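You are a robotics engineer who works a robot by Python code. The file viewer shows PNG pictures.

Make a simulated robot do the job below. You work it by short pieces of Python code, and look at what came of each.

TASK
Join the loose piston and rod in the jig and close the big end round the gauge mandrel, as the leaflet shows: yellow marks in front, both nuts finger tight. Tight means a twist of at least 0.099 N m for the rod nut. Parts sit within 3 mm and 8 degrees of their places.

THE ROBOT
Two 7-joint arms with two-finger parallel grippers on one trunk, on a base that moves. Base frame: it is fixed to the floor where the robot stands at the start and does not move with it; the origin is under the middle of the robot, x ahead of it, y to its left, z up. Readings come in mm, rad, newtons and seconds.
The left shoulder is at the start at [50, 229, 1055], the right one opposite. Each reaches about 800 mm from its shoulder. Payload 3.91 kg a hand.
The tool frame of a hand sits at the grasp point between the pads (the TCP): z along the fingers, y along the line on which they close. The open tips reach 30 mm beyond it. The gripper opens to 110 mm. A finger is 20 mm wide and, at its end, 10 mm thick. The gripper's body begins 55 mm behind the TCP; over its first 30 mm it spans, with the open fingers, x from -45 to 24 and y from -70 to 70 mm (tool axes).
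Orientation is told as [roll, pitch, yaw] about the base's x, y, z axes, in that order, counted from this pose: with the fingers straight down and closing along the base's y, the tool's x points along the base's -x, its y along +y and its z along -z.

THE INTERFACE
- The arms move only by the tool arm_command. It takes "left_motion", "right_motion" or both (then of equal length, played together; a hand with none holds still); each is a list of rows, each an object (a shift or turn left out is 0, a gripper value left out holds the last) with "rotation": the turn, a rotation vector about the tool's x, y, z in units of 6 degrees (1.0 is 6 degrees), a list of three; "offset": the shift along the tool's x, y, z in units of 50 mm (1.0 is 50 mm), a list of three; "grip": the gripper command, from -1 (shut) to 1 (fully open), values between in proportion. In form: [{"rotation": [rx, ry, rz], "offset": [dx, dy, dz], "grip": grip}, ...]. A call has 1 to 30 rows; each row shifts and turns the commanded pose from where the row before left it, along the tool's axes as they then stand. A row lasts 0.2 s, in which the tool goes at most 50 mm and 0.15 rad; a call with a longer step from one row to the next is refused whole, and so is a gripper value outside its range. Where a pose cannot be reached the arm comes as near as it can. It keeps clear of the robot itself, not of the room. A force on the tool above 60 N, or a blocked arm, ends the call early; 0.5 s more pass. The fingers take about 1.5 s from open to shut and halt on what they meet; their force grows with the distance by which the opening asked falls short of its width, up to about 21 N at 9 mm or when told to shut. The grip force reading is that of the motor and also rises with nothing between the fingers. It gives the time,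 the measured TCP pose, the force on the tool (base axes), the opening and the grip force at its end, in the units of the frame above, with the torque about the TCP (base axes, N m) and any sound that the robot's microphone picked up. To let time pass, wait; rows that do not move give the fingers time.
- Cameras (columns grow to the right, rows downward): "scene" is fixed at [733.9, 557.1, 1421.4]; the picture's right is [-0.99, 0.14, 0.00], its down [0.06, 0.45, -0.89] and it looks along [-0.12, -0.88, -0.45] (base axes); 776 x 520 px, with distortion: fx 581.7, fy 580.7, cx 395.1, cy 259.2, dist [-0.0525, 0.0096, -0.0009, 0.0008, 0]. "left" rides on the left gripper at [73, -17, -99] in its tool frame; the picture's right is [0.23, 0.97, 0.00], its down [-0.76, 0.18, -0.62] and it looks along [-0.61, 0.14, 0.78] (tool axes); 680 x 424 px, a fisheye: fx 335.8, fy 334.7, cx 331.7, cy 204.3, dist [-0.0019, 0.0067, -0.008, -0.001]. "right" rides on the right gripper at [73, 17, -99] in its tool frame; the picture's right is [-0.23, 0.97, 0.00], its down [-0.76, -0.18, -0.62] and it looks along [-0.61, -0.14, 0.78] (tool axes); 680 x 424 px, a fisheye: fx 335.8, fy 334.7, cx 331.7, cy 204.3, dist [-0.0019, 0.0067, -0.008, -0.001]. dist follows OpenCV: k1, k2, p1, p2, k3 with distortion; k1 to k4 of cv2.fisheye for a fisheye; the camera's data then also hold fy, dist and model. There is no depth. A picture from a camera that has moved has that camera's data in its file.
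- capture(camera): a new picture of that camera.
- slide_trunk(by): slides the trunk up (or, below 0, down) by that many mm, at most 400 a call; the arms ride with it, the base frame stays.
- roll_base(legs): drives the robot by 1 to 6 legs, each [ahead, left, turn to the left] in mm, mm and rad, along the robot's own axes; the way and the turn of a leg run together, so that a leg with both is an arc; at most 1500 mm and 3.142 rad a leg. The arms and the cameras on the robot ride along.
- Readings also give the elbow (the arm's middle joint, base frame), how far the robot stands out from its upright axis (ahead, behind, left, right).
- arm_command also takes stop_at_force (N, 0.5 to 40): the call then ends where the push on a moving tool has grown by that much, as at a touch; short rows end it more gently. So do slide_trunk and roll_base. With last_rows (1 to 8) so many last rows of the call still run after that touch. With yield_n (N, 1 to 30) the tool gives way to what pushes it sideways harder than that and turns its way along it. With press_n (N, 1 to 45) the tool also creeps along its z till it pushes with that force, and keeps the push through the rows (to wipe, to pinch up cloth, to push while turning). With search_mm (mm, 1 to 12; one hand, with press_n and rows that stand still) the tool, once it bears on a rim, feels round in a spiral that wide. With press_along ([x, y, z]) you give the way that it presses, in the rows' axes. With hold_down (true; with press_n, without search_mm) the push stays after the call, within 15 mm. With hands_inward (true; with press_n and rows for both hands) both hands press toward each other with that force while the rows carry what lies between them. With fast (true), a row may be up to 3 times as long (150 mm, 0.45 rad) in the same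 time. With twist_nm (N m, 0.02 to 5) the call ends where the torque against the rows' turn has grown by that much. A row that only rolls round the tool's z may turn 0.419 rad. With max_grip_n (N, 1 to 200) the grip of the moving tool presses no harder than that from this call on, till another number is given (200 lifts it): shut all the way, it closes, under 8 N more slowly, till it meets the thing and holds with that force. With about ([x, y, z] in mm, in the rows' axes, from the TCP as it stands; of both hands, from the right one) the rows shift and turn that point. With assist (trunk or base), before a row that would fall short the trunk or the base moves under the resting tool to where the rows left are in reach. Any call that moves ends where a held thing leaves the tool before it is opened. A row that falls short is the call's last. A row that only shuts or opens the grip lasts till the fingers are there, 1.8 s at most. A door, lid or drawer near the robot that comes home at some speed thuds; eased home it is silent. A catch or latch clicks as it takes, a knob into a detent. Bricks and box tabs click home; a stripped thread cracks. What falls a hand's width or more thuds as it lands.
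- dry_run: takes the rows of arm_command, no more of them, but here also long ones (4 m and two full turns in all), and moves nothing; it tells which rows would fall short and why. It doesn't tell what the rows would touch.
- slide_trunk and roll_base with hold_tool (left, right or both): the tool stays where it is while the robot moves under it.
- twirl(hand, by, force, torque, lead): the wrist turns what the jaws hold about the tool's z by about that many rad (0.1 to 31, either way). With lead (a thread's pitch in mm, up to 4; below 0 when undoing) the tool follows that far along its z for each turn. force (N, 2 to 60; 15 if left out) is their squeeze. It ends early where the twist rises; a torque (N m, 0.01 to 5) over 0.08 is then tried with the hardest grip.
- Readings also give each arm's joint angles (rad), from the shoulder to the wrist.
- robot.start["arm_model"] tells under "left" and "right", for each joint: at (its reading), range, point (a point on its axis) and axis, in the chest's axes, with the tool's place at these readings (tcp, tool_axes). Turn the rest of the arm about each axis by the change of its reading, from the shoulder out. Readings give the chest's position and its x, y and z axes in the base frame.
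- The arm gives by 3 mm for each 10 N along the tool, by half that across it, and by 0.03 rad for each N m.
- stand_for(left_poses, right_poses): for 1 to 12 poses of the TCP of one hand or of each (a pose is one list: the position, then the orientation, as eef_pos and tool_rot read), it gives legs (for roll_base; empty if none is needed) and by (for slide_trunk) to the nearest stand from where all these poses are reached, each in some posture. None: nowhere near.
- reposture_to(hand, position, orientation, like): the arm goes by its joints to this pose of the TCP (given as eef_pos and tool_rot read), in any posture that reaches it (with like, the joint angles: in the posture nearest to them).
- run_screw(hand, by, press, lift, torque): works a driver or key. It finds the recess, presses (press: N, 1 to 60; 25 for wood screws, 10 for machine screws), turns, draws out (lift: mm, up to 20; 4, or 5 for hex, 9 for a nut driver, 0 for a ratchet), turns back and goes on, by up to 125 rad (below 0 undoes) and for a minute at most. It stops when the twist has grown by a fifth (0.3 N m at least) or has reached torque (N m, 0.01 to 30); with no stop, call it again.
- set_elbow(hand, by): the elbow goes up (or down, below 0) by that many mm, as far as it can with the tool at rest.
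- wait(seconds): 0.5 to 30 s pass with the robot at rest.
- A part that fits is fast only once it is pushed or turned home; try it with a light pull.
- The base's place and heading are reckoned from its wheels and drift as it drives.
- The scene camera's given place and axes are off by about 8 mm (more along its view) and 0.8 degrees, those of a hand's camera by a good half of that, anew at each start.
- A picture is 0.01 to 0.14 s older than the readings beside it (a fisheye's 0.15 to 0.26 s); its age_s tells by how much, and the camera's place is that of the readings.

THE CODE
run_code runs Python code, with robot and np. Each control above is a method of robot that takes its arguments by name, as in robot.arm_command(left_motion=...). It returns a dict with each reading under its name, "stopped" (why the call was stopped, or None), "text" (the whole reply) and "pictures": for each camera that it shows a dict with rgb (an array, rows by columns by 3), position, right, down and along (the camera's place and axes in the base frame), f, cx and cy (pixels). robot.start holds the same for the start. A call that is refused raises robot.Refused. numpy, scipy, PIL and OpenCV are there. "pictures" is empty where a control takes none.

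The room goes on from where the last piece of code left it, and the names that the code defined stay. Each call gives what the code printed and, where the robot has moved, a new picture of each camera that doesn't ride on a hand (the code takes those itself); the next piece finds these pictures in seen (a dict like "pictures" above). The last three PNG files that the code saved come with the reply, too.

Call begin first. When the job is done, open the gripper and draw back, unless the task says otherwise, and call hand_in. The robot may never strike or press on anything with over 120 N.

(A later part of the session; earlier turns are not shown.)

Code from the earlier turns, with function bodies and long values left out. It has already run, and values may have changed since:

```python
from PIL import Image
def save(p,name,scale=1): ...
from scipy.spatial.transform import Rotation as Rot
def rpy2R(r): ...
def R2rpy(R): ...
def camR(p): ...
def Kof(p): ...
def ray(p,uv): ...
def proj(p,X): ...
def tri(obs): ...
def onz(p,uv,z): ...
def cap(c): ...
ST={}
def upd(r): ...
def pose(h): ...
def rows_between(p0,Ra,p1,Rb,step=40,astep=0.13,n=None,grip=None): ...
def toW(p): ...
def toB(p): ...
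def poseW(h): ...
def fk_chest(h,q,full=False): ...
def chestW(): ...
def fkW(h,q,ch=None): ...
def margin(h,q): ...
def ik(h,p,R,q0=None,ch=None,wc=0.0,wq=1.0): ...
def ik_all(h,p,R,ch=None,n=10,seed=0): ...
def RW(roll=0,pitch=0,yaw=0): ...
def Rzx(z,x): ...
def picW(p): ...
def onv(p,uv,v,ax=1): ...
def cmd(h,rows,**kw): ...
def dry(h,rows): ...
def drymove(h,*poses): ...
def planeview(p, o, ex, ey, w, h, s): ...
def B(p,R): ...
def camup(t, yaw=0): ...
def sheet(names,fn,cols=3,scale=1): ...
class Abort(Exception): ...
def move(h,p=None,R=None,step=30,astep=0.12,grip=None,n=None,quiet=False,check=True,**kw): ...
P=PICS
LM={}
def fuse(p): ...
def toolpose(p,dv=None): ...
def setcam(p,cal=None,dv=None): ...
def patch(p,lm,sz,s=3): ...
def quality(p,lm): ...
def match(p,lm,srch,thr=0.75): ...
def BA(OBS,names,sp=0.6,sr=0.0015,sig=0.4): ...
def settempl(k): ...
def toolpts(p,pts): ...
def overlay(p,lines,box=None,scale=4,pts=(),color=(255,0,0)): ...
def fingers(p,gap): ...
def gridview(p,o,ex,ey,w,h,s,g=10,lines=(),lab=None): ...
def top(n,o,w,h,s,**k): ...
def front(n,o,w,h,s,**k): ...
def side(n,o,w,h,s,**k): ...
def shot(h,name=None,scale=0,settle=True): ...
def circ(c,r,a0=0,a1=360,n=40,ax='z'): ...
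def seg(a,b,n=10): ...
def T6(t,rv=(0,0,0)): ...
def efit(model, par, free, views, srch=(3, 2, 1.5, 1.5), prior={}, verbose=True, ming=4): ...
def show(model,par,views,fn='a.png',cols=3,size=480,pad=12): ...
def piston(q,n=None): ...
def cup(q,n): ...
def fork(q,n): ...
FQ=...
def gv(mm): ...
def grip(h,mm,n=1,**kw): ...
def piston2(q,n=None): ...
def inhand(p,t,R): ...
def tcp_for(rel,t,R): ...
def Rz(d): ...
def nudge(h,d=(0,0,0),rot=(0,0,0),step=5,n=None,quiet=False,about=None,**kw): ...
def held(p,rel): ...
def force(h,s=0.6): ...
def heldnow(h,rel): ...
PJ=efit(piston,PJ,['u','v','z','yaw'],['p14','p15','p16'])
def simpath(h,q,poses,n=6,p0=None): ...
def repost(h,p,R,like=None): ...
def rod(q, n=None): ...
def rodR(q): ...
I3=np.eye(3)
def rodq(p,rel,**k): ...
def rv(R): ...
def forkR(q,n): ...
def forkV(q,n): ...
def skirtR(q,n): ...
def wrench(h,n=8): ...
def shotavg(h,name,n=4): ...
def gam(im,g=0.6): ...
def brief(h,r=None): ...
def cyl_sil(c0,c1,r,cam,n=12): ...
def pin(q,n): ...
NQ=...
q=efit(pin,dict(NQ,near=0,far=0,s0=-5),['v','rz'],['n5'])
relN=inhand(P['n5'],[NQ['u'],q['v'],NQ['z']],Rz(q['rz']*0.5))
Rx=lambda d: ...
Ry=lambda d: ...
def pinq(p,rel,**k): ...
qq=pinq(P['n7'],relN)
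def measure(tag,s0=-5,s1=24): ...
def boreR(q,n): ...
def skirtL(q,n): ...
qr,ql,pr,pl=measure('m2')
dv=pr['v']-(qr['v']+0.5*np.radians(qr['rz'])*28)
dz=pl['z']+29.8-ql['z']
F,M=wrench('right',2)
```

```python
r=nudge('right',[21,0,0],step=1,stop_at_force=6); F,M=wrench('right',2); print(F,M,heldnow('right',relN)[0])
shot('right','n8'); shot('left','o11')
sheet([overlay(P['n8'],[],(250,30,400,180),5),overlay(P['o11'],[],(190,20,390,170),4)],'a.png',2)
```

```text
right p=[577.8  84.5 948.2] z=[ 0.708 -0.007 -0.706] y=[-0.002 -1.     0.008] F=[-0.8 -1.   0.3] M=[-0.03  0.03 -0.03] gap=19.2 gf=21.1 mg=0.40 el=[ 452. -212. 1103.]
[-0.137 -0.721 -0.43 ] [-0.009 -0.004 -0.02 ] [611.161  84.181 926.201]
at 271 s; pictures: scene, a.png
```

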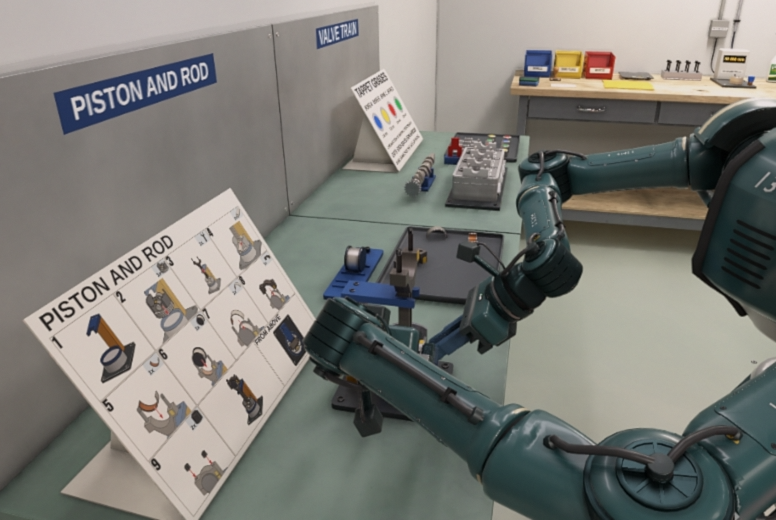

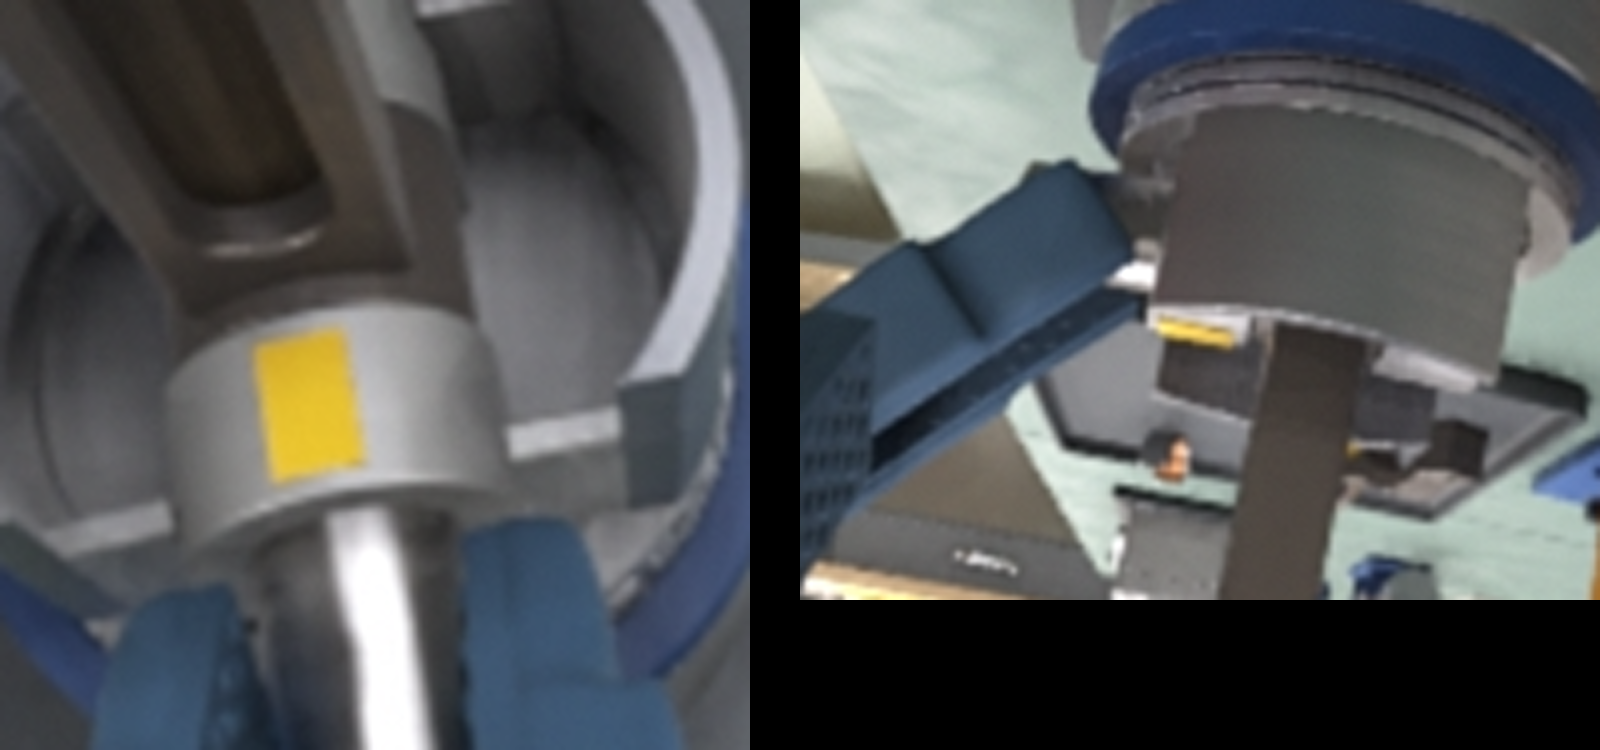

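```python
grip('right',29)
nudge('right',[-32,0,0],step=5,stop_at_force=4)
grip('right',0)
Rn=camup(45)
def edge(t,R): return t+R@[10,0,30]
shot('right','n9'); t,R=toolpose(P['n9']); e=edge(t,R); print(e)
nudge('right',[0,83.6-e[1],929.5-e[2]],rot=rv(Rn@R.T),about=e)
r=nudge('right',[611-e[0],0,0],step=1.5,stop_at_force=8); F,M=wrench('right',2); print(F,M,edge(*poseW('right')))
shot('right','n10'); shot('left','o12'); print(edge(*toolpose(P['n10'])))
sheet([overlay(P['n10'],[],(250,30,400,180),5),overlay(P['o12'],[],(190,20,390,170),4)],'a.png',2)
```

```text
right p=[578.1  84.4 948.4] z=[ 0.703 -0.009 -0.711] y=[-0.003 -1.     0.01 ] F=[-0.2  0.5  0.3] M=[0.01 0.01 0.01] gap=29.5 gf=0.1 mg=0.40 el=[ 456. -213. 1108.]
right p=[546.8  83.8 948.4] z=[ 0.703 -0.009 -0.711] y=[-0.003 -1.     0.01 ] F=[1.2 0.3 0.3] M=[ 0.02  0.03 -0.02] gap=29.5 gf=0.1 mg=0.32 el=[ 452. -212. 1103.]
right p=[546.8  83.9 948.3] z=[ 0.703 -0.009 -0.711] y=[-0.003 -1.     0.01 ] F=[ 0.1 -0.2  0.3] M=[ 0.01  0.   -0.03] gap=0.0 gf=14.9 mg=0.32 el=[ 452. -212. 1103.]
[575.003  83.529 933.764]
right p=[546.2  83.9 943.3] z=[ 0.708 -0.001 -0.707] y=[ 0.001 -1.     0.002] F=[-0.5  0.1 -0.4] M=[ 0.01 -0.02 -0.01] gap=0.0 gf=15.1 mg=0.33 el=[ 449. -215. 1096.]
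right p=[579.3  83.3 943.8] z=[ 0.703 -0.001 -0.711] y=[ 0.002 -1.     0.004] F=[-3.1 -0.6  0.7] M=[-0.    0.01 -0.04] gap=0.0 gf=15.1 mg=0.42 el=[ 451. -219. 1102.] STOPPED: stopped in row 24 (right hand): the force on the tool changed by as much as
[-2.394 -0.669  0.305] [-0.005  0.041 -0.025] [607.487  83.313 929.547]
[607.447  83.746 928.717]
at 283 s; pictures: scene, a.png
```

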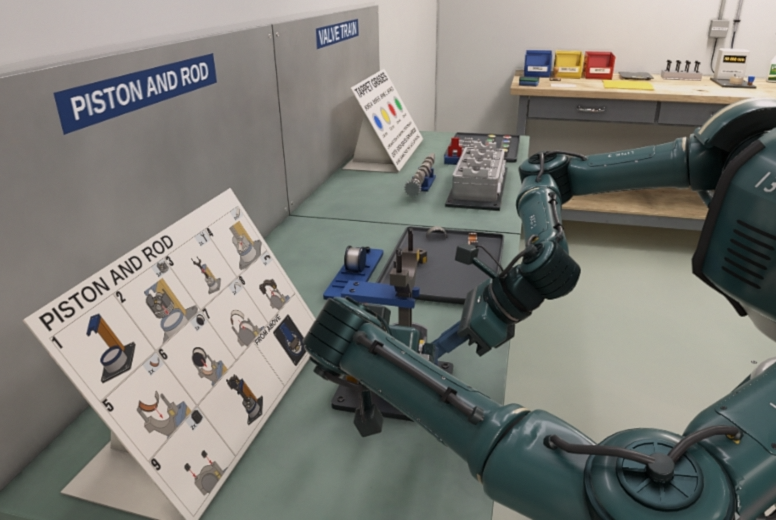

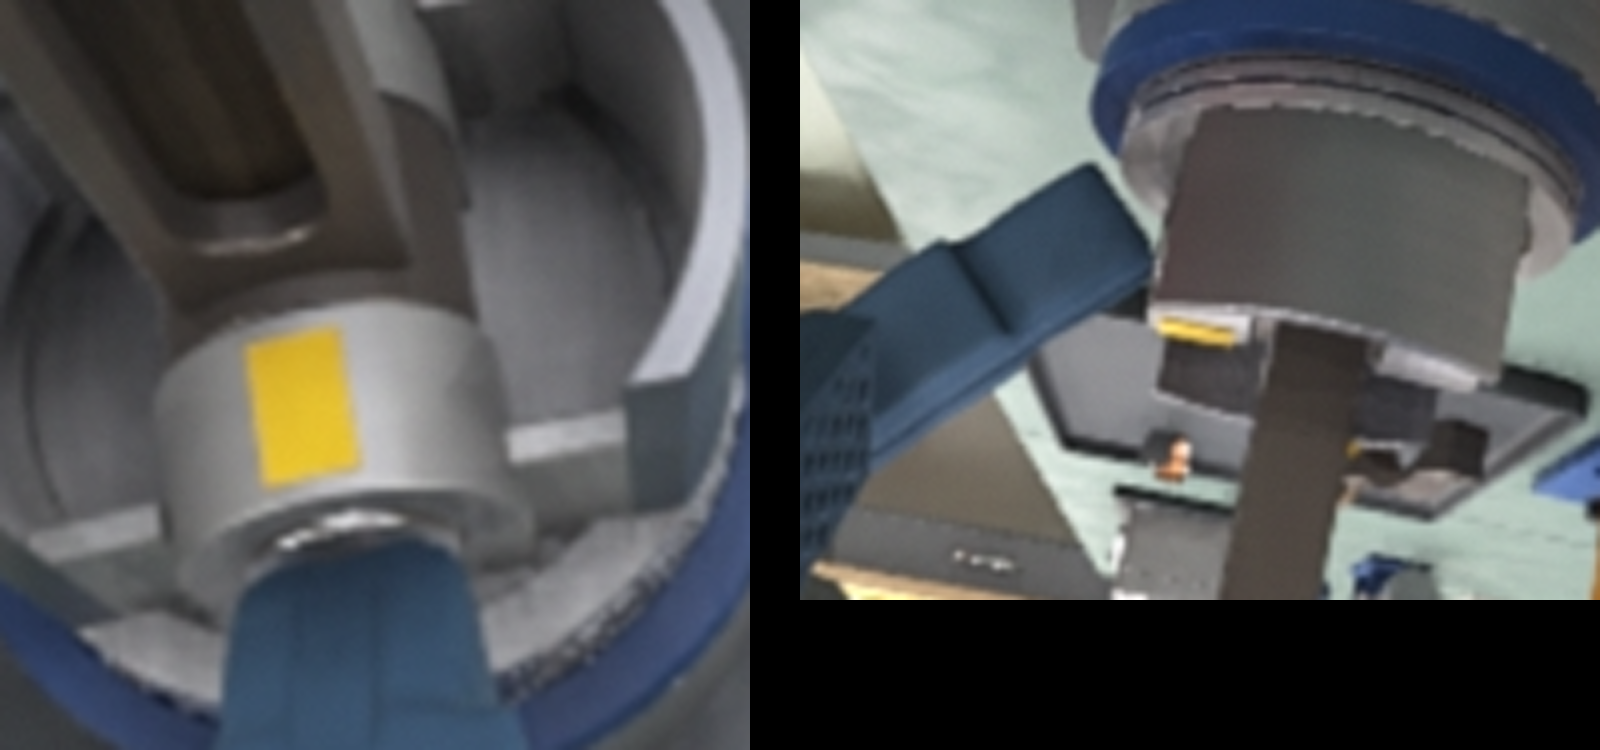

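```python
r=nudge('right',[3,0,0],step=0.5,stop_at_force=8); F,M=wrench('right',2); print(F,M,edge(*poseW('right')))
shot('right','n11'); print(edge(*toolpose(P['n11'])))
nudge('right',[-45,0,5],step=8)
grip('right',70)
shotavg('right','n12',2)
move('left',[690,200,1010],Rz(-25)@Rx(-35)@RW(0,0,-90)); shotavg('left','o13',3)
uv=proj(P['o13'],[660,83,925]); print(uv)
sheet([overlay(P['n12'],[],(250,0,400,150),5),gam(overlay(P['o13'],[],(uv[0]-60,uv[1]-60,uv[0]+60,uv[1]+60),6),0.7)],'a.png',2)
```

```text
right p=[579.3  83.3 943.8] z=[ 0.704  0.003 -0.71 ] y=[ 0.006 -1.     0.002] F=[-9.8 -1.2  0.8] M=[-0.03  0.16 -0.03] gap=0.0 gf=14.7 mg=0.43 el=[ 451. -215. 1100.]
[-8.697 -1.193  0.535] [-0.017  0.101 -0.04 ] [607.653  83.432 929.534]
[608.016  83.649 929.003]
right p=[539.4  84.8 948.4] z=[ 0.709  0.002 -0.705] y=[ 0.004 -1.     0.002] F=[ 0.6 -0.2 -0.6] M=[-0.01  0.02  0.01] gap=0.0 gf=15.1 mg=0.31 el=[ 452. -210. 1098.]
right p=[539.2  84.9 948.2] z=[ 0.71   0.002 -0.705] y=[ 0.004 -1.     0.002] F=[ 0.3 -0.1  0.3] M=[-0.04  0.03 -0.01] gap=70.5 gf=0.1 mg=0.31 el=[ 452. -210. 1098.]
left p=[ 689.   199.8 1010.1] z=[-0.242 -0.52  -0.819] y=[ 0.907 -0.421 -0.001] F=[-0.1 -0.1  0. ] M=[-0.02  0.02 -0.03] gap=109.4 gf=0.1 mg=0.38 el=[ 450.  393. 1156.]
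[346.574 134.471]
at 292 s; pictures: scene, a.png
```

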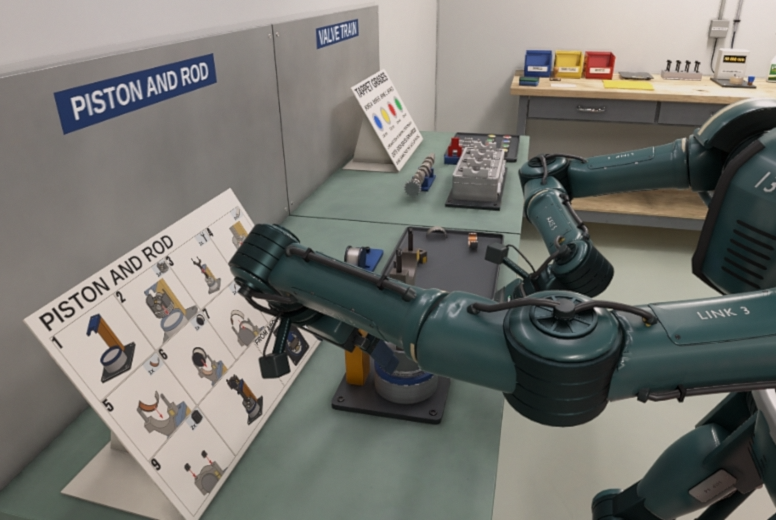

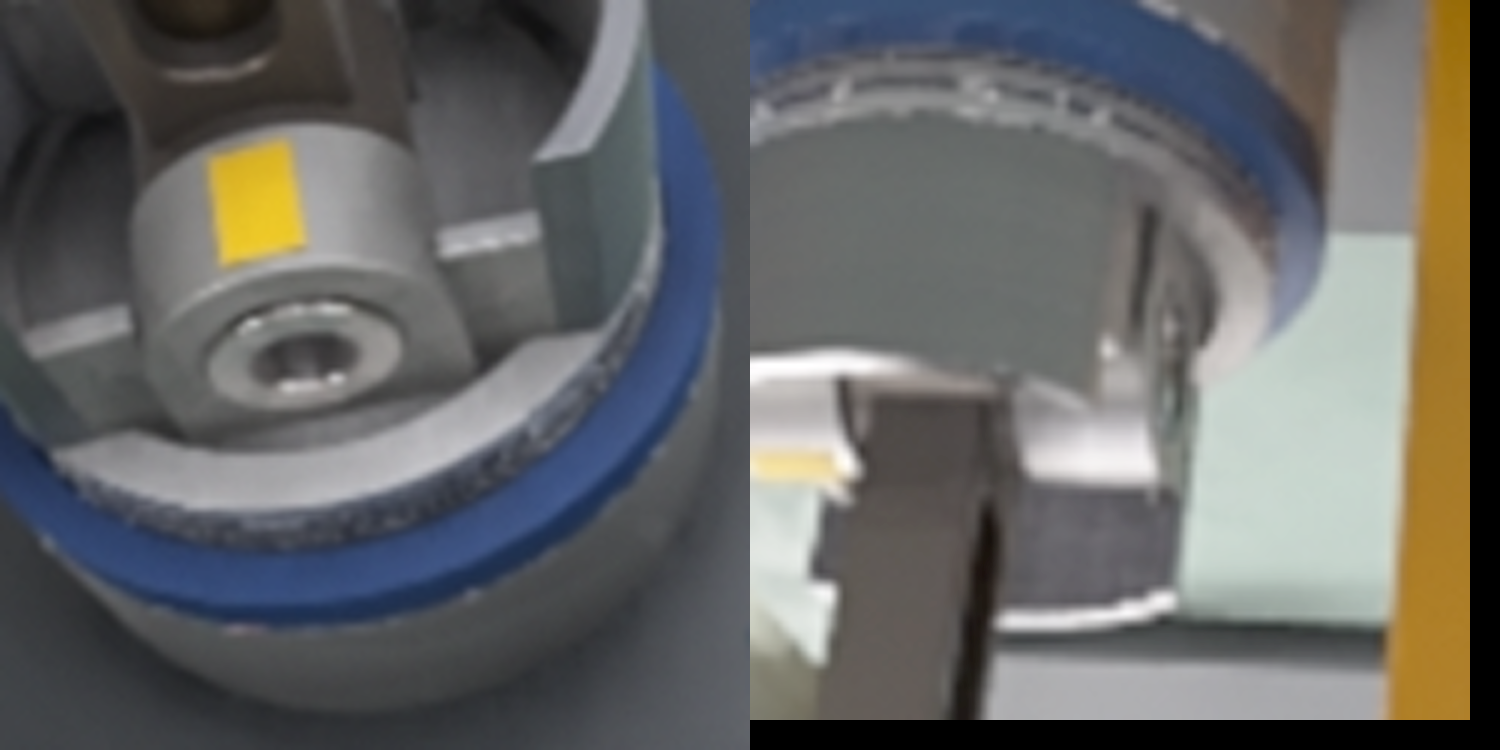

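```python
move('left',[640,260,1080],RW(0,0,-90))
move('left',[520,340,1120],RW(0,0,-90))
move('right',[530,-60,1000],camup(55))
move('right',[500,-200,1080],RW(0,0,100))
shot('scene','s_a')
r=upd(robot.roll_base(legs=[[118,-45,0]])); print(r['stopped'],chestW()[0],ST['robot x, y, heading']); brief('left');brief('right')
```

```text
left p=[ 639.7  261.8 1080.8] z=[ 0.     0.005 -1.   ] y=[ 1.    -0.001 -0.   ] F=[-0.   0.3  0.4] M=[0.04 0.01 0.  ] gap=109.4 gf=0.1 mg=0.34 el=[ 416.  459. 1238.]
left p=[ 521.7  338.2 1118.2] z=[ 0.     0.003 -1.   ] y=[ 1.    -0.002  0.   ] F=[ 0.6 -0.5  0.4] M=[0.   0.02 0.01] gap=109.4 gf=0.1 mg=0.22 el=[ 324.  553. 1238.]
right p=[ 529.7  -60.1 1000. ] z=[ 0.577  0.003 -0.817] y=[ 0.004 -1.    -0.002] F=[-0.2 -0.5 -0.3] M=[0.   0.   0.03] gap=70.5 gf=0.0 mg=0.20 el=[ 390. -359. 1143.]
right p=[ 499.5 -200.2 1080.5] z=[-0.003 -0.001 -1.   ] y=[-0.985 -0.17   0.003] F=[ 0.3  0.  -0.2] M=[ 0.01 -0.03 -0.03] gap=70.5 gf=0.1 mg=0.13 el=[ 318. -421. 1179.]
None [ 222.716   25.37  1177.9  ] [216.4, -55.3, -0.356]
left p=[ 639.   294.9 1119.1] z=[-0.001 -0.003 -1.   ] y=[ 1.    -0.002 -0.001] F=[-0.2 -0.3 -0.1] M=[0.01 0.03 0.02] gap=109.4 gf=0.1 mg=0.23 el=[ 439.  507. 1241.]
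right p=[ 618.4 -244.1 1080.3] z=[-0.003 -0.001 -1.   ] y=[-0.984 -0.176  0.003] F=[-0.5 -0.2 -0.2] M=[0.   0.   0.01] gap=70.5 gf=0.1 mg=0.13 el=[ 439. -467. 1176.]
at 301 s; pictures: scene
```

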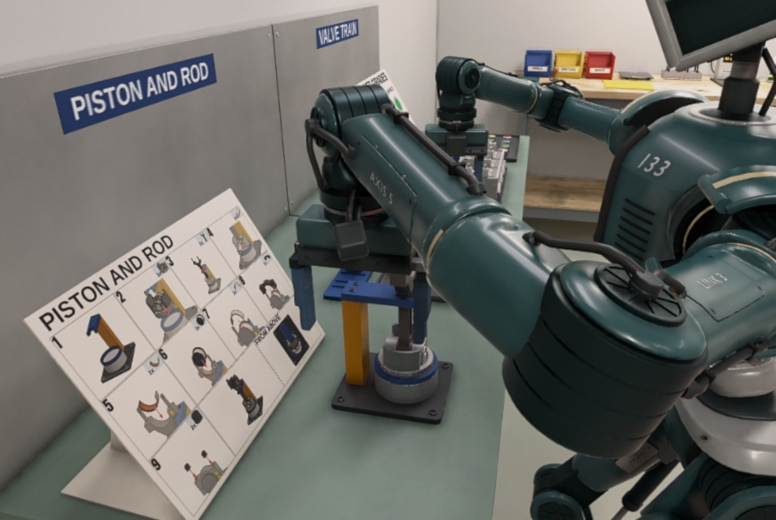

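```python
vs=[([570,-430,975],RW(0,0,90)),([590,-450,965],RW(0,0,20)),([680,-480,965],RW(0,0,0)),([680,-470,960],RW(0,0,60)),([720,-330,990],RW(0,0,0))]
for i,(p,R) in enumerate(vs):
    move('right',p,R,grip=gv(90)); shotavg('right',f's{i}',2)
for n in[f's{i}' for i in range(5)]:
    for k in('C1','C2','H1'):
        m=match(P[n],LM[k],6,0.7)
        if m: print(n,k,(onz(P[n],m[0],LM[k]['X'][2])-LM[k]['X']).round(2))
sheet([f's{i}' for i in range(4)],'a.png',2,1.1)
```

```text
right p=[ 570.3 -429.2  975.8] z=[-0.007  0.002 -1.   ] y=[-1.    -0.003  0.007] F=[-0.5  0.5 -0.4] M=[0.04 0.03 0.01] gap=90.1 gf=0.1 mg=0.49 el=[ 284. -512. 1182.]
right p=[ 590.1 -451.1  963.1] z=[ 0.003  0.    -1.   ] y=[-0.336  0.942 -0.001] F=[0.3 0.1 0.4] M=[-0.    0.01  0.01] gap=90.1 gf=0.2 mg=0.52 el=[ 293. -516. 1181.]
right p=[ 680.4 -480.9  966.1] z=[-0.002  0.002 -1.   ] y=[-0.002  1.     0.002] F=[-0.4  0.2  0.6] M=[-0.04  0.    0.05] gap=90.1 gf=0.0 mg=0.42 el=[ 380. -493. 1156.]
right p=[ 679.5 -468.9  960.3] z=[ 0.001 -0.006 -1.   ] y=[-0.87   0.492 -0.004] F=[ 0.7  0.2 -0.1] M=[-0.03 -0.01  0.05] gap=90.1 gf=0.0 mg=0.45 el=[ 377. -495. 1154.]
right p=[ 720.7 -329.9  988.8] z=[-0.003 -0.003 -1.   ] y=[ 0.003  1.    -0.003] F=[-0.8  0.8 -0.1] M=[-0.   -0.02 -0.01] gap=90.1 gf=0.1 mg=0.28 el=[ 449. -457. 1135.]
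s2 C1 [3.27 0.05 0.  ]
s2 C2 [3.73 0.03 0.  ]
s2 H1 [ 4.98 -0.13  0.  ]
s3 C1 [1.95 0.67 0.  ]
s4 C1 [3.25 1.36 0.  ]
s4 C2 [2.8  1.41 0.  ]
s4 H1 [2.61 2.19 0.  ]
at 314 s; pictures: scene, a.png
```

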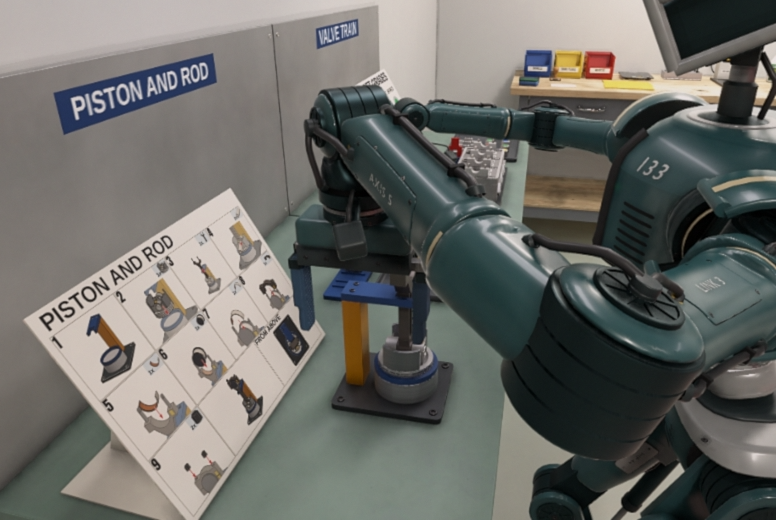

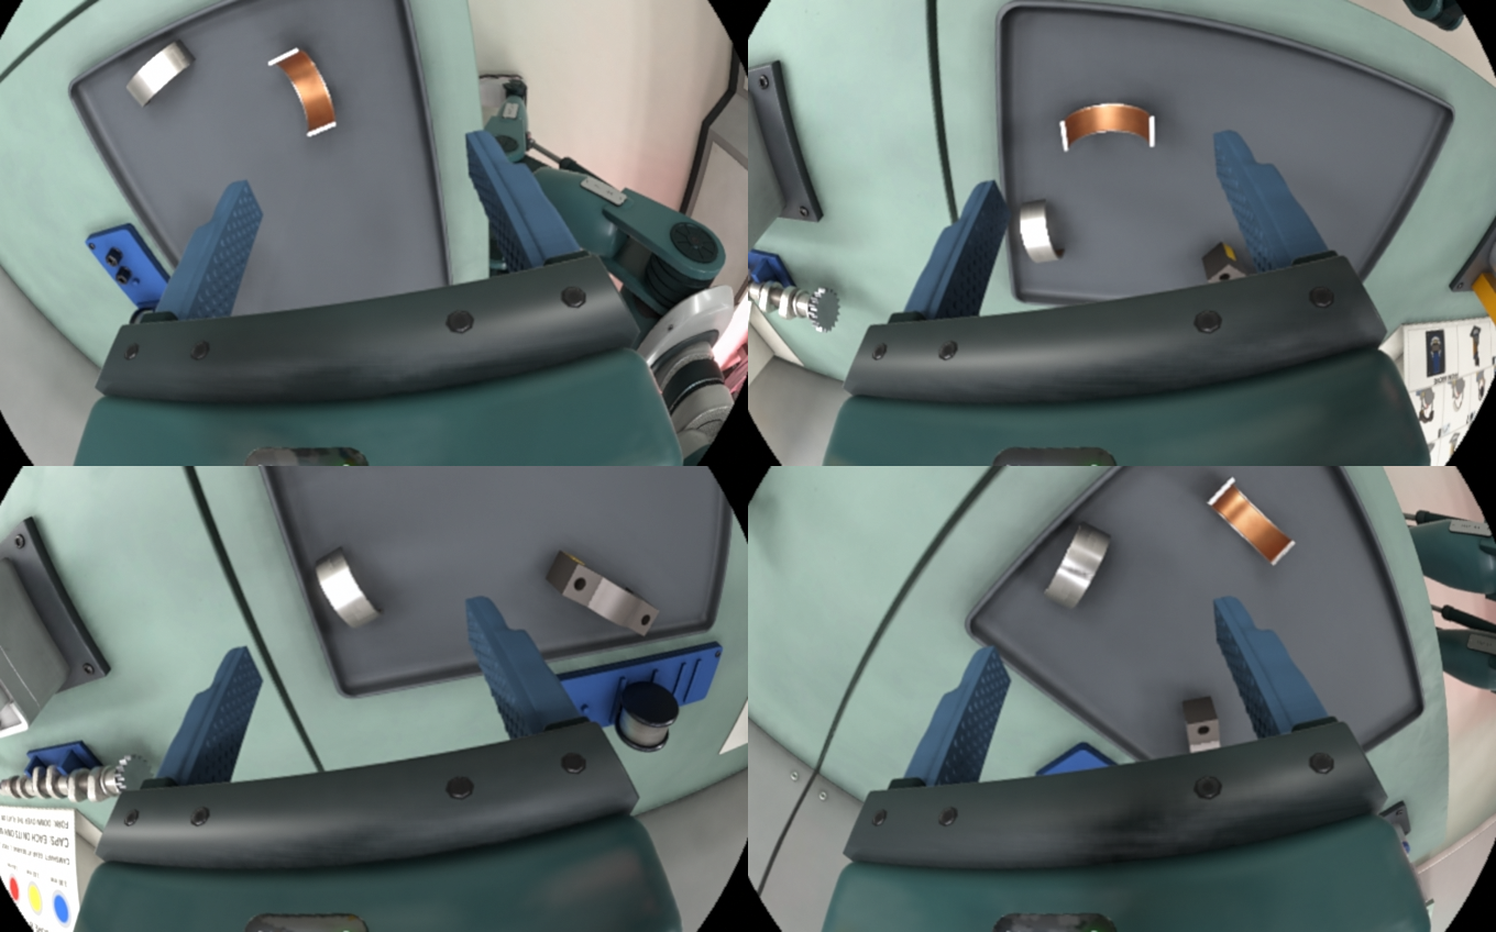

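```python
sheet([top(n,[595,-455,879],80,60,6) for n in('s0','s1','s3')]+[top(n,[690,-490,865],80,80,6) for n in('s0','s2','s3')],'a.png',3)
```

```text
at 314 s; pictures: a.png
```

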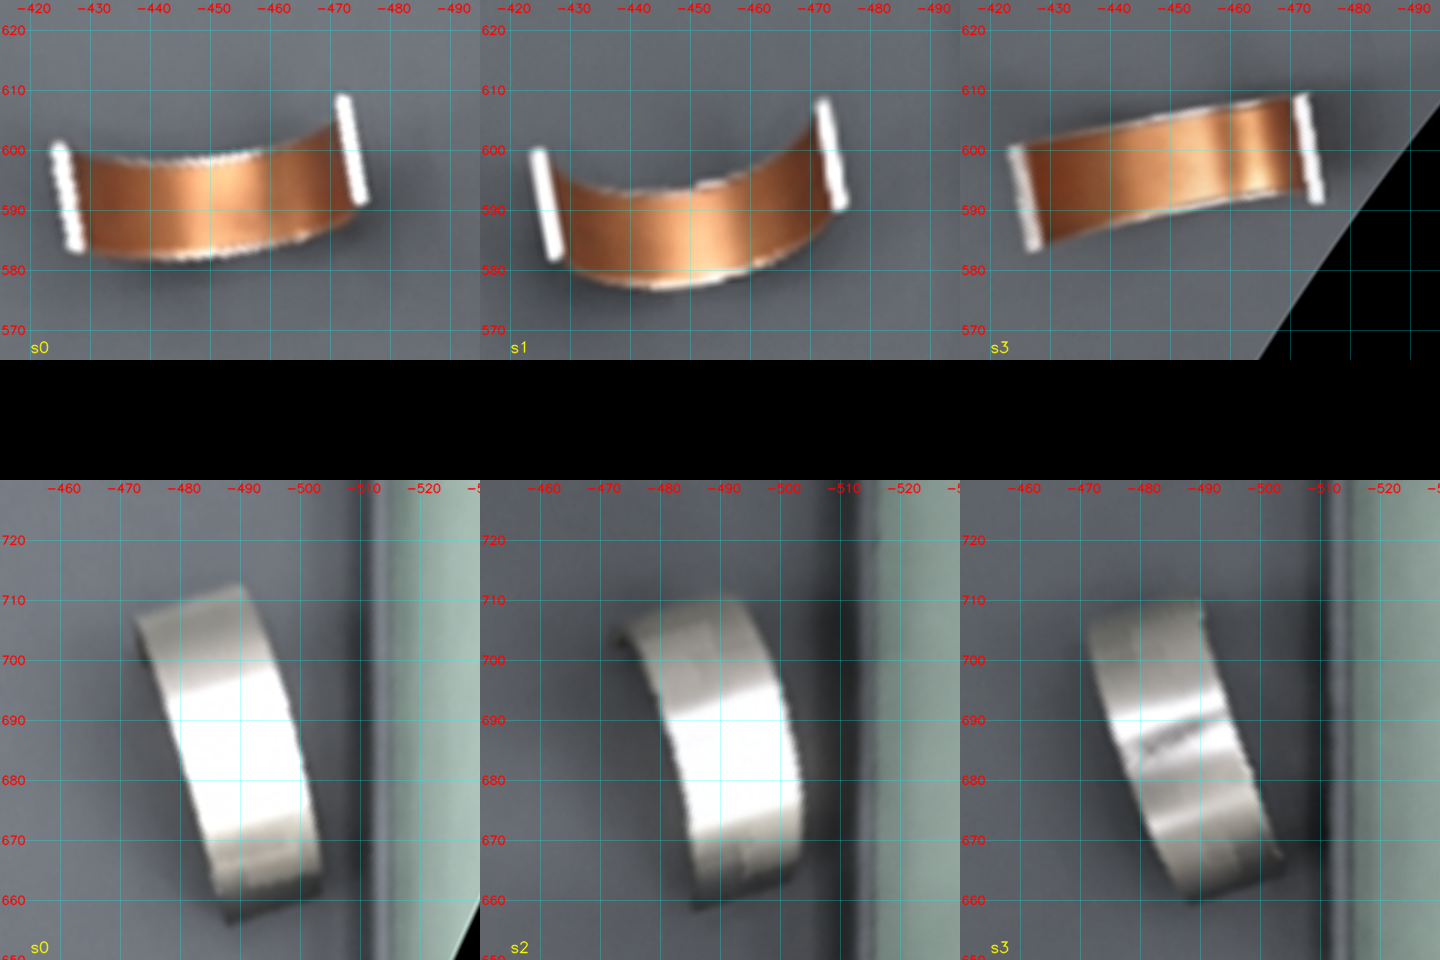

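```python
def shell(q,n):
    R=Rz(q['yaw'])@Rx(q.get('rx',0)); t=np.array([q['u'],q['v'],q['z']]); T=lambda X:np.array(X,float)@R.T+t; L=[]
    c=R.T@(P[n]['position']-t); sx=np.sign(c[0]); w=q['w']
    if q['up']:
        for s in(1,-1):
            L+=[seg([-w+2,s*q['Ro'],0],[w-2,s*q['Ro'],0],6),seg([-w+2,s*q['Ri'],0],[w-2,s*q['Ri'],0],6)]
            for e in(1,-1): L.append(seg([e*w,s*(q['Ri']+0.6),0],[e*w,s*(q['Ro']-0.6),0],2))
        for e in(1,-1):
            L.append(circ([e*w,0,0],q['Ro'] if e*c[0]>w else q['Ri'],q.get('a0',215),q.get('a1',325),20,'x'))
    else:
        for e in(1,-1): L.append(circ([e*w,0,0],q['Ri'] if e*c[0]>w else q['Ro'],q.get('a0',25),q.get('a1',155),24,'x'))
        a=np.arctan2(c[2],c[1]); b=np.arccos(q['Ro']/np.hypot(c[1],c[2]))
        for an in(a+b,a-b):
            an=np.clip(an,0,np.pi); L.append(seg([-w+2,q['Ro']*np.cos(an),q['Ro']*np.sin(an)],[w-2,q['Ro']*np.cos(an),q['Ro']*np.sin(an)],8))
    return [T(l) for l in L]
S1=efit(shell,dict(u=596,v=-449.7,z=879,yaw=9.7,w=9,Ro=25.2,Ri=22.8,up=1,rx=0),['u','v','z','yaw','w','rx'],['s0','s1','s3'],srch=(1.5,1.2,1.2))
S2=efit(shell,dict(u=685.5,v=-487.5,z=854,yaw=107,w=9,Ro=25,Ri=23,up=0),['u','v','z','yaw','w'],['s0','s1','s2','s3'],srch=(2,1.5,1.5))
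show(shell,S1,['s0','s1','s3'],'a.png',size=400); show(shell,S2,['s0','s2','s3'],'b.png',size=400)
drymove('right',([650,-150,1150],RW(0,0,90)),([641,84,1160],RW(0,0,90)),([641,84,1080],RW(0,0,90)))
```

```text
n 186 mad 0.26 u=596.11(0.05) v=-449.72(0.06) z=879.13(0.16) yaw=9.55(0.17) w=9.10(0.05) rx=-0.40(0.42)
n 251 mad 0.33 u=686.69(0.13) v=-487.69(0.05) z=855.18(0.21) yaw=107.69(0.20) w=8.97(0.04)
every row is in reach
at 314 s; pictures: scene, a.png, b.png
```

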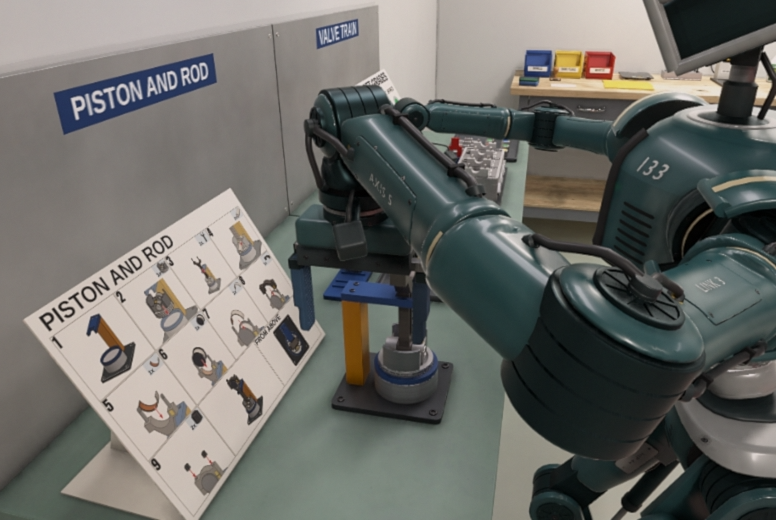

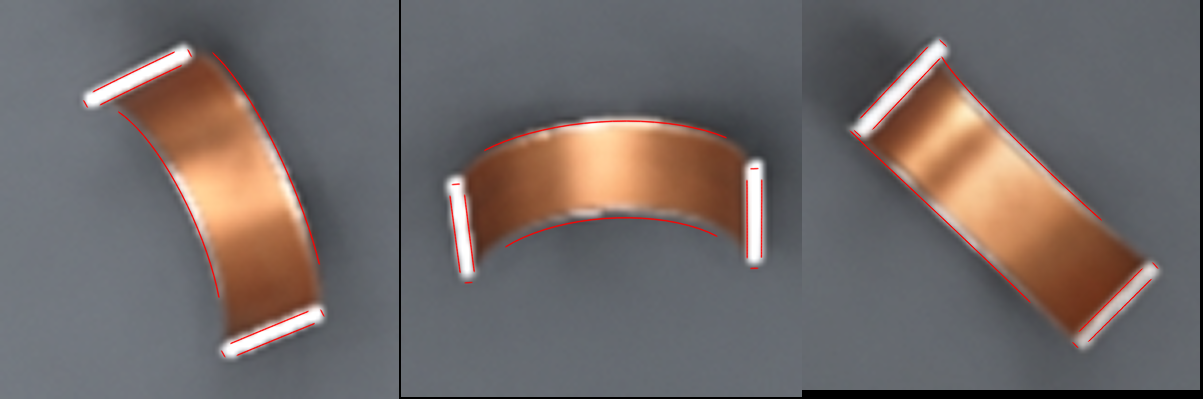

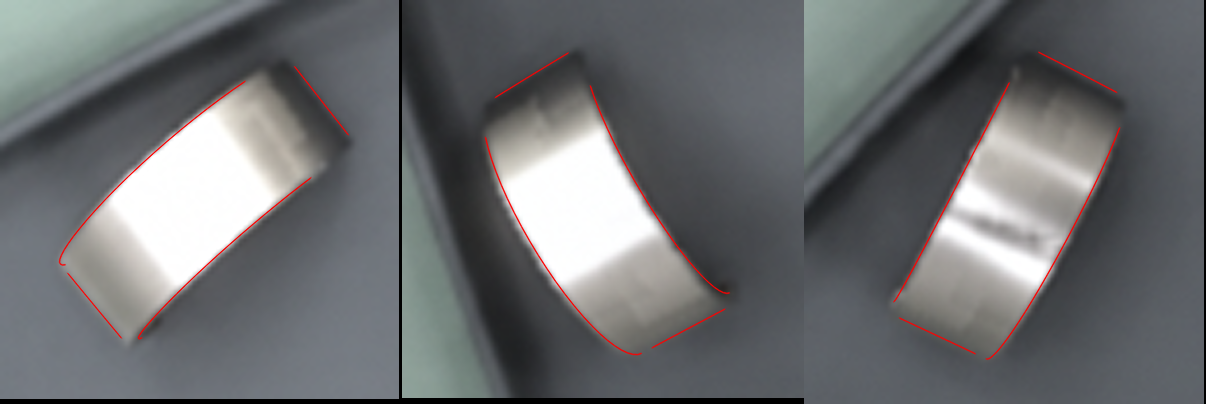

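```python
move('right',[650,-200,1150],RW(0,0,30))
move('right',[610,84,1160],RW(0,0,0)); shotavg('right','b0',2)
move('right',[630,70,1160],RW(0,0,50)); shotavg('right','b1',2)
move('right',[641,84,1160],RW(0,0,90)); shotavg('right','b2',2)
def bigend(q,n):
    R=Rot.from_rotvec(np.radians([q['rx'],q['ry'],q['rz']])).as_matrix(); t=np.array([q['u'],q['v'],q['z']]); T=lambda X:np.array(X,float)@R.T+t; L=[]
    c=R.T@(P[n]['position']-t); th=q['th']
    for s in(1,-1):
        for e in(1,-1): L.append(seg([e*th,s*27,0],[e*th,s*40.5,0],7))
        L+=[seg([-th+1.5,s*42,0],[th-1.5,s*42,0],10),seg([-th+1.5,s*25.25,0],[th-1.5,s*25.25,0],10)]
    if q.get('arc',1):
        for e in(1,-1): L.append(circ([e*th,0,0],25.25,235,335,16,'x'))
    return [T(l) for l in L]
BQ=dict(u=641,v=84.3,z=1072.7,rx=0,ry=0,rz=0,th=11)
show(bigend,BQ,['b0','b1','b2'],pad=40)
```

```text
right p=[ 650.1 -202.2 1150.5] z=[ 0.002  0.002 -1.   ] y=[-0.494  0.869  0.001] F=[-0.5 -1.  -0.7] M=[-0.01 -0.01  0.01] gap=90.1 gf=0.1 mg=0.16 el=[ 473. -430. 1251.]
right p=[ 608.7   85.3 1157.7] z=[-0.006 -0.002 -1.   ] y=[-0.006  1.    -0.002] F=[-0.3 -0.2  0.4] M=[0.01 0.01 0.02] gap=90.1 gf=0.1 mg=0.33 el=[ 554. -205. 1309.]
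right p=[ 630.9   67.1 1159.5] z=[ 0.008  0.004 -1.   ] y=[-0.768  0.641 -0.004] F=[-0.2  0.2  0.4] M=[-0.    0.01  0.02] gap=90.1 gf=0.1 mg=0.26 el=[ 563. -223. 1289.]
right p=[ 643.    86.6 1159. ] z=[-0.004  0.001 -1.   ] y=[-1.     0.003  0.004] F=[-0.1  1.   0. ] M=[-0.01  0.01 -0.01] gap=90.1 gf=0.1 mg=0.19 el=[ 570. -199. 1270.]
at 324 s; pictures: scene, a.png
```

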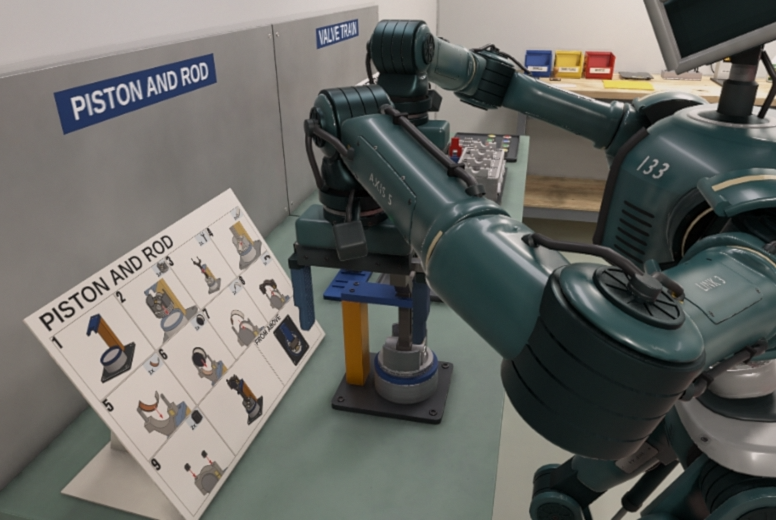

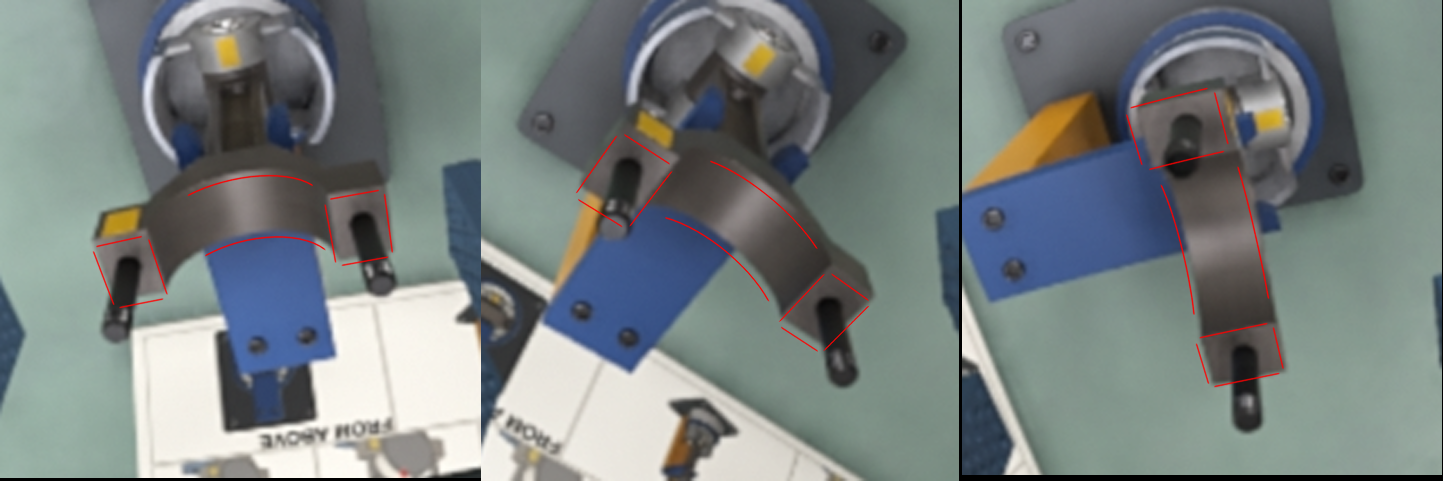

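```python
def bigend(q,n):
    R=Rot.from_rotvec(np.radians([q['rx'],q['ry'],q['rz']])).as_matrix(); t=np.array([q['u'],q['v'],q['z']]); T=lambda X:np.array(X,float)@R.T+t; L=[]
    cam=P[n]['position']; c=R.T@(cam-t); th=q['th']; parts=q.get('parts','fas')
    for s in(1,-1):
        if 'f' in parts:
            for e in(1,-1): L.append(T(seg([e*th,s*27,0],[e*th,s*40.5,0],7)))
            L+=[T(seg([-th+1.5,s*42,0],[th-1.5,s*42,0],10)),T(seg([-th+1.5,s*25.25,0],[th-1.5,s*25.25,0],10))]
        if 's' in parts: L+=cyl_sil(T([0,s*q['sp'],q.get('h0',4)]),T([0,s*q['sp'],q.get('h1',24)]),q['sr'],cam,10)
    if 'a' in parts:
        for e in(1,-1): L.append(T(circ([e*th,0,0],25.25,235,335,16,'x')))
    return L
BQ=efit(bigend,dict(BQ,u=639.5,sp=33,sr=3.9),['u','v','z','rx','rz','th','sp','sr'],['b0','b1','b2'],srch=(3,2,1.5,1.2))
for n in['b0','b1','b2']: efit(bigend,BQ,['u','v','rz'],[n],srch=(2,1.5,1.2))
FQ2=efit(fork,dict(FQ,u=652,v=85),['v','z','yaw'],['b0','b1','b2'],srch=(3,2,1.5))
show(bigend,BQ,['b0','b1','b2'],pad=25)
sheet([gam(front('b0',[BQ['u'],BQ['v'],1085],100,60,12,g=5))],'b.png',1)
```

```text
n 356 mad 0.31 u=639.28(0.04) v=84.81(0.05) z=1071.63(0.14) rx=-1.05(0.17) rz=-1.00(0.08) th=10.99(0.05) sp=34.08(0.06) sr=3.62(0.04)
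n 129 mad 0.2 u=639.47(0.07) v=84.88(0.06) rz=-1.19(0.16)
n 118 mad 0.21 u=638.53(0.06) v=84.01(0.08) rz=-1.14(0.11)
n 129 mad 0.19 u=639.33(0.05) v=84.96(0.08) rz=-1.08(0.09)
n 72 mad 0.39 v=83.87(0.12) z=1020.03(0.37) yaw=0.22(0.22)
at 324 s; pictures: a.png, b.png
```

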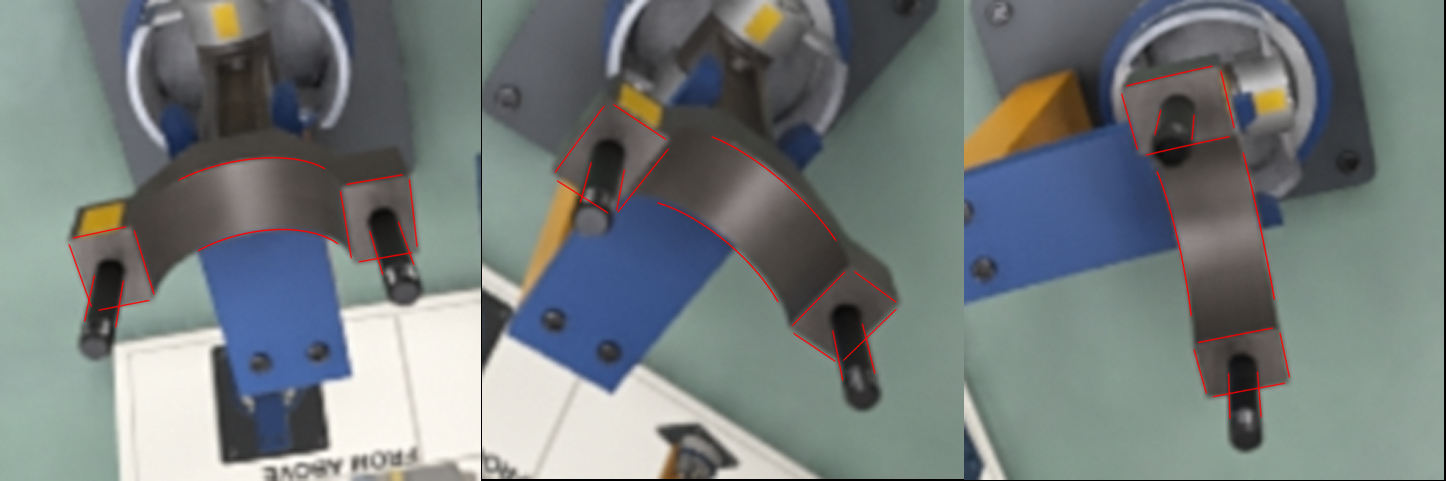

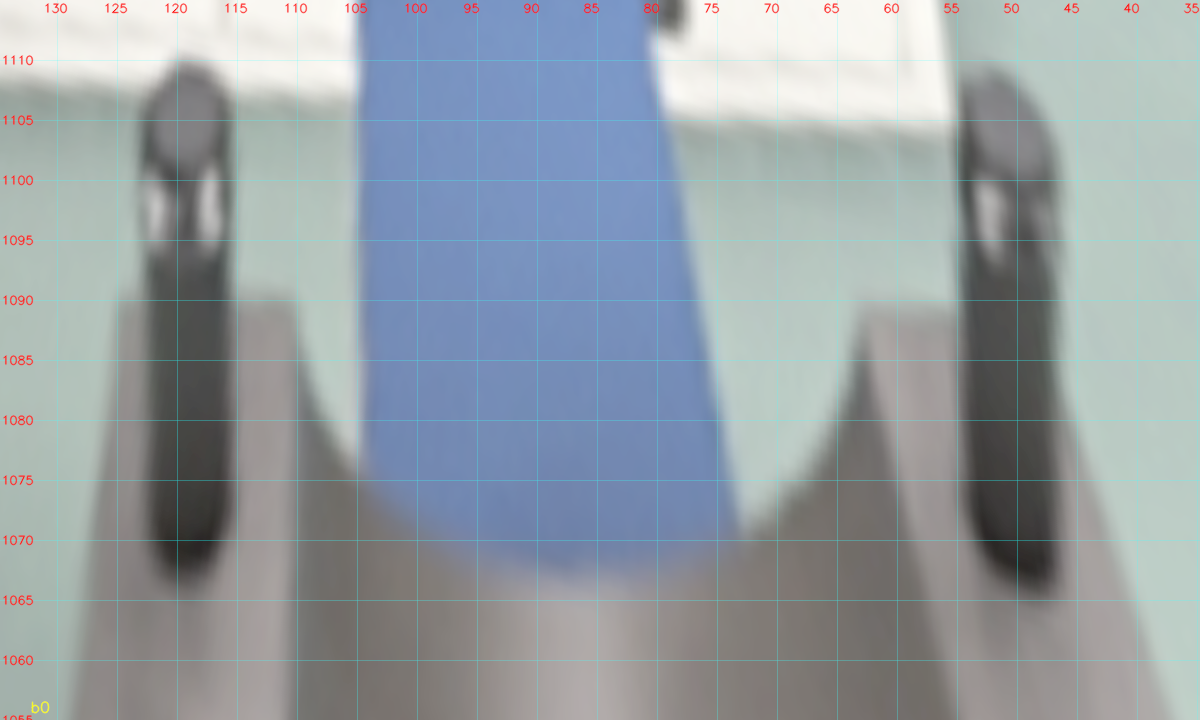

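```python
BQ.update(rx=-0.5,z=1072.2,rz=-1.1)
move('right',[630,-150,1150],RW(0,0,90))
Rs=RW(0,0,99.55)
move('right',[596.1,-449.7,935],Rs,grip=gv(36)); shotavg('right','s5',2)
q=efit(shell,dict(S1,rx=0),['u','v','yaw'],['s5'],srch=(2,1.5,1.2))
assert np.hypot(q['u']-S1['u'],q['v']-S1['v'])<2.5
t,R=toolpose(P['s5'])
nudge('right',np.array([q['u'],q['v'],892])-t,rot=rv(RW(0,0,90+q['yaw'])@R.T),step=6,stop_at_force=4)
shotavg('right','s6',2); t,R=toolpose(P['s6'])
q=efit(shell,dict(S1,rx=0,a0=190,a1=240),['u','v','yaw'],['s6'],srch=(2,1.5,1.2)); print(t,t+30*R[:,2])
Image.fromarray(overlay(P['s6'],shell(q,'s6')+fingers(P['s6'],36),(220,40,460,260),4)).save('a.png')
```

```text
right p=[ 629.3 -152.1 1151.6] z=[-0.003 -0.002 -1.   ] y=[-1.    -0.003  0.003] F=[ 0.2  0.2 -0.4] M=[ 0.   -0.01 -0.01] gap=90.1 gf=0.1 mg=0.20 el=[ 490. -409. 1263.]
right p=[ 596.8 -449.4  936.2] z=[-0.001 -0.    -1.   ] y=[-0.987 -0.162  0.001] F=[ 0.6 -0.5  0. ] M=[-0.02  0.03 -0.01] gap=36.8 gf=0.1 mg=0.58 el=[ 304. -515. 1171.]
n 69 mad 0.2 u=595.80(0.06) v=-449.70(0.08) yaw=9.68(0.24)
right p=[ 596.3 -449.9  891.6] z=[ 0.005  0.001 -1.   ] y=[-0.985 -0.172 -0.005] F=[0.  0.8 0.7] M=[ 0.01 -0.01  0.01] gap=36.8 gf=0.0 mg=0.72 el=[ 312. -513. 1163.]
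n 53 mad 0.23 u=595.55(0.10) v=-450.29(0.06) yaw=9.50(0.25)
[ 596.135 -449.454  890.837] [ 596.284 -449.433  860.837]
at 332 s; pictures: scene, a.png
```

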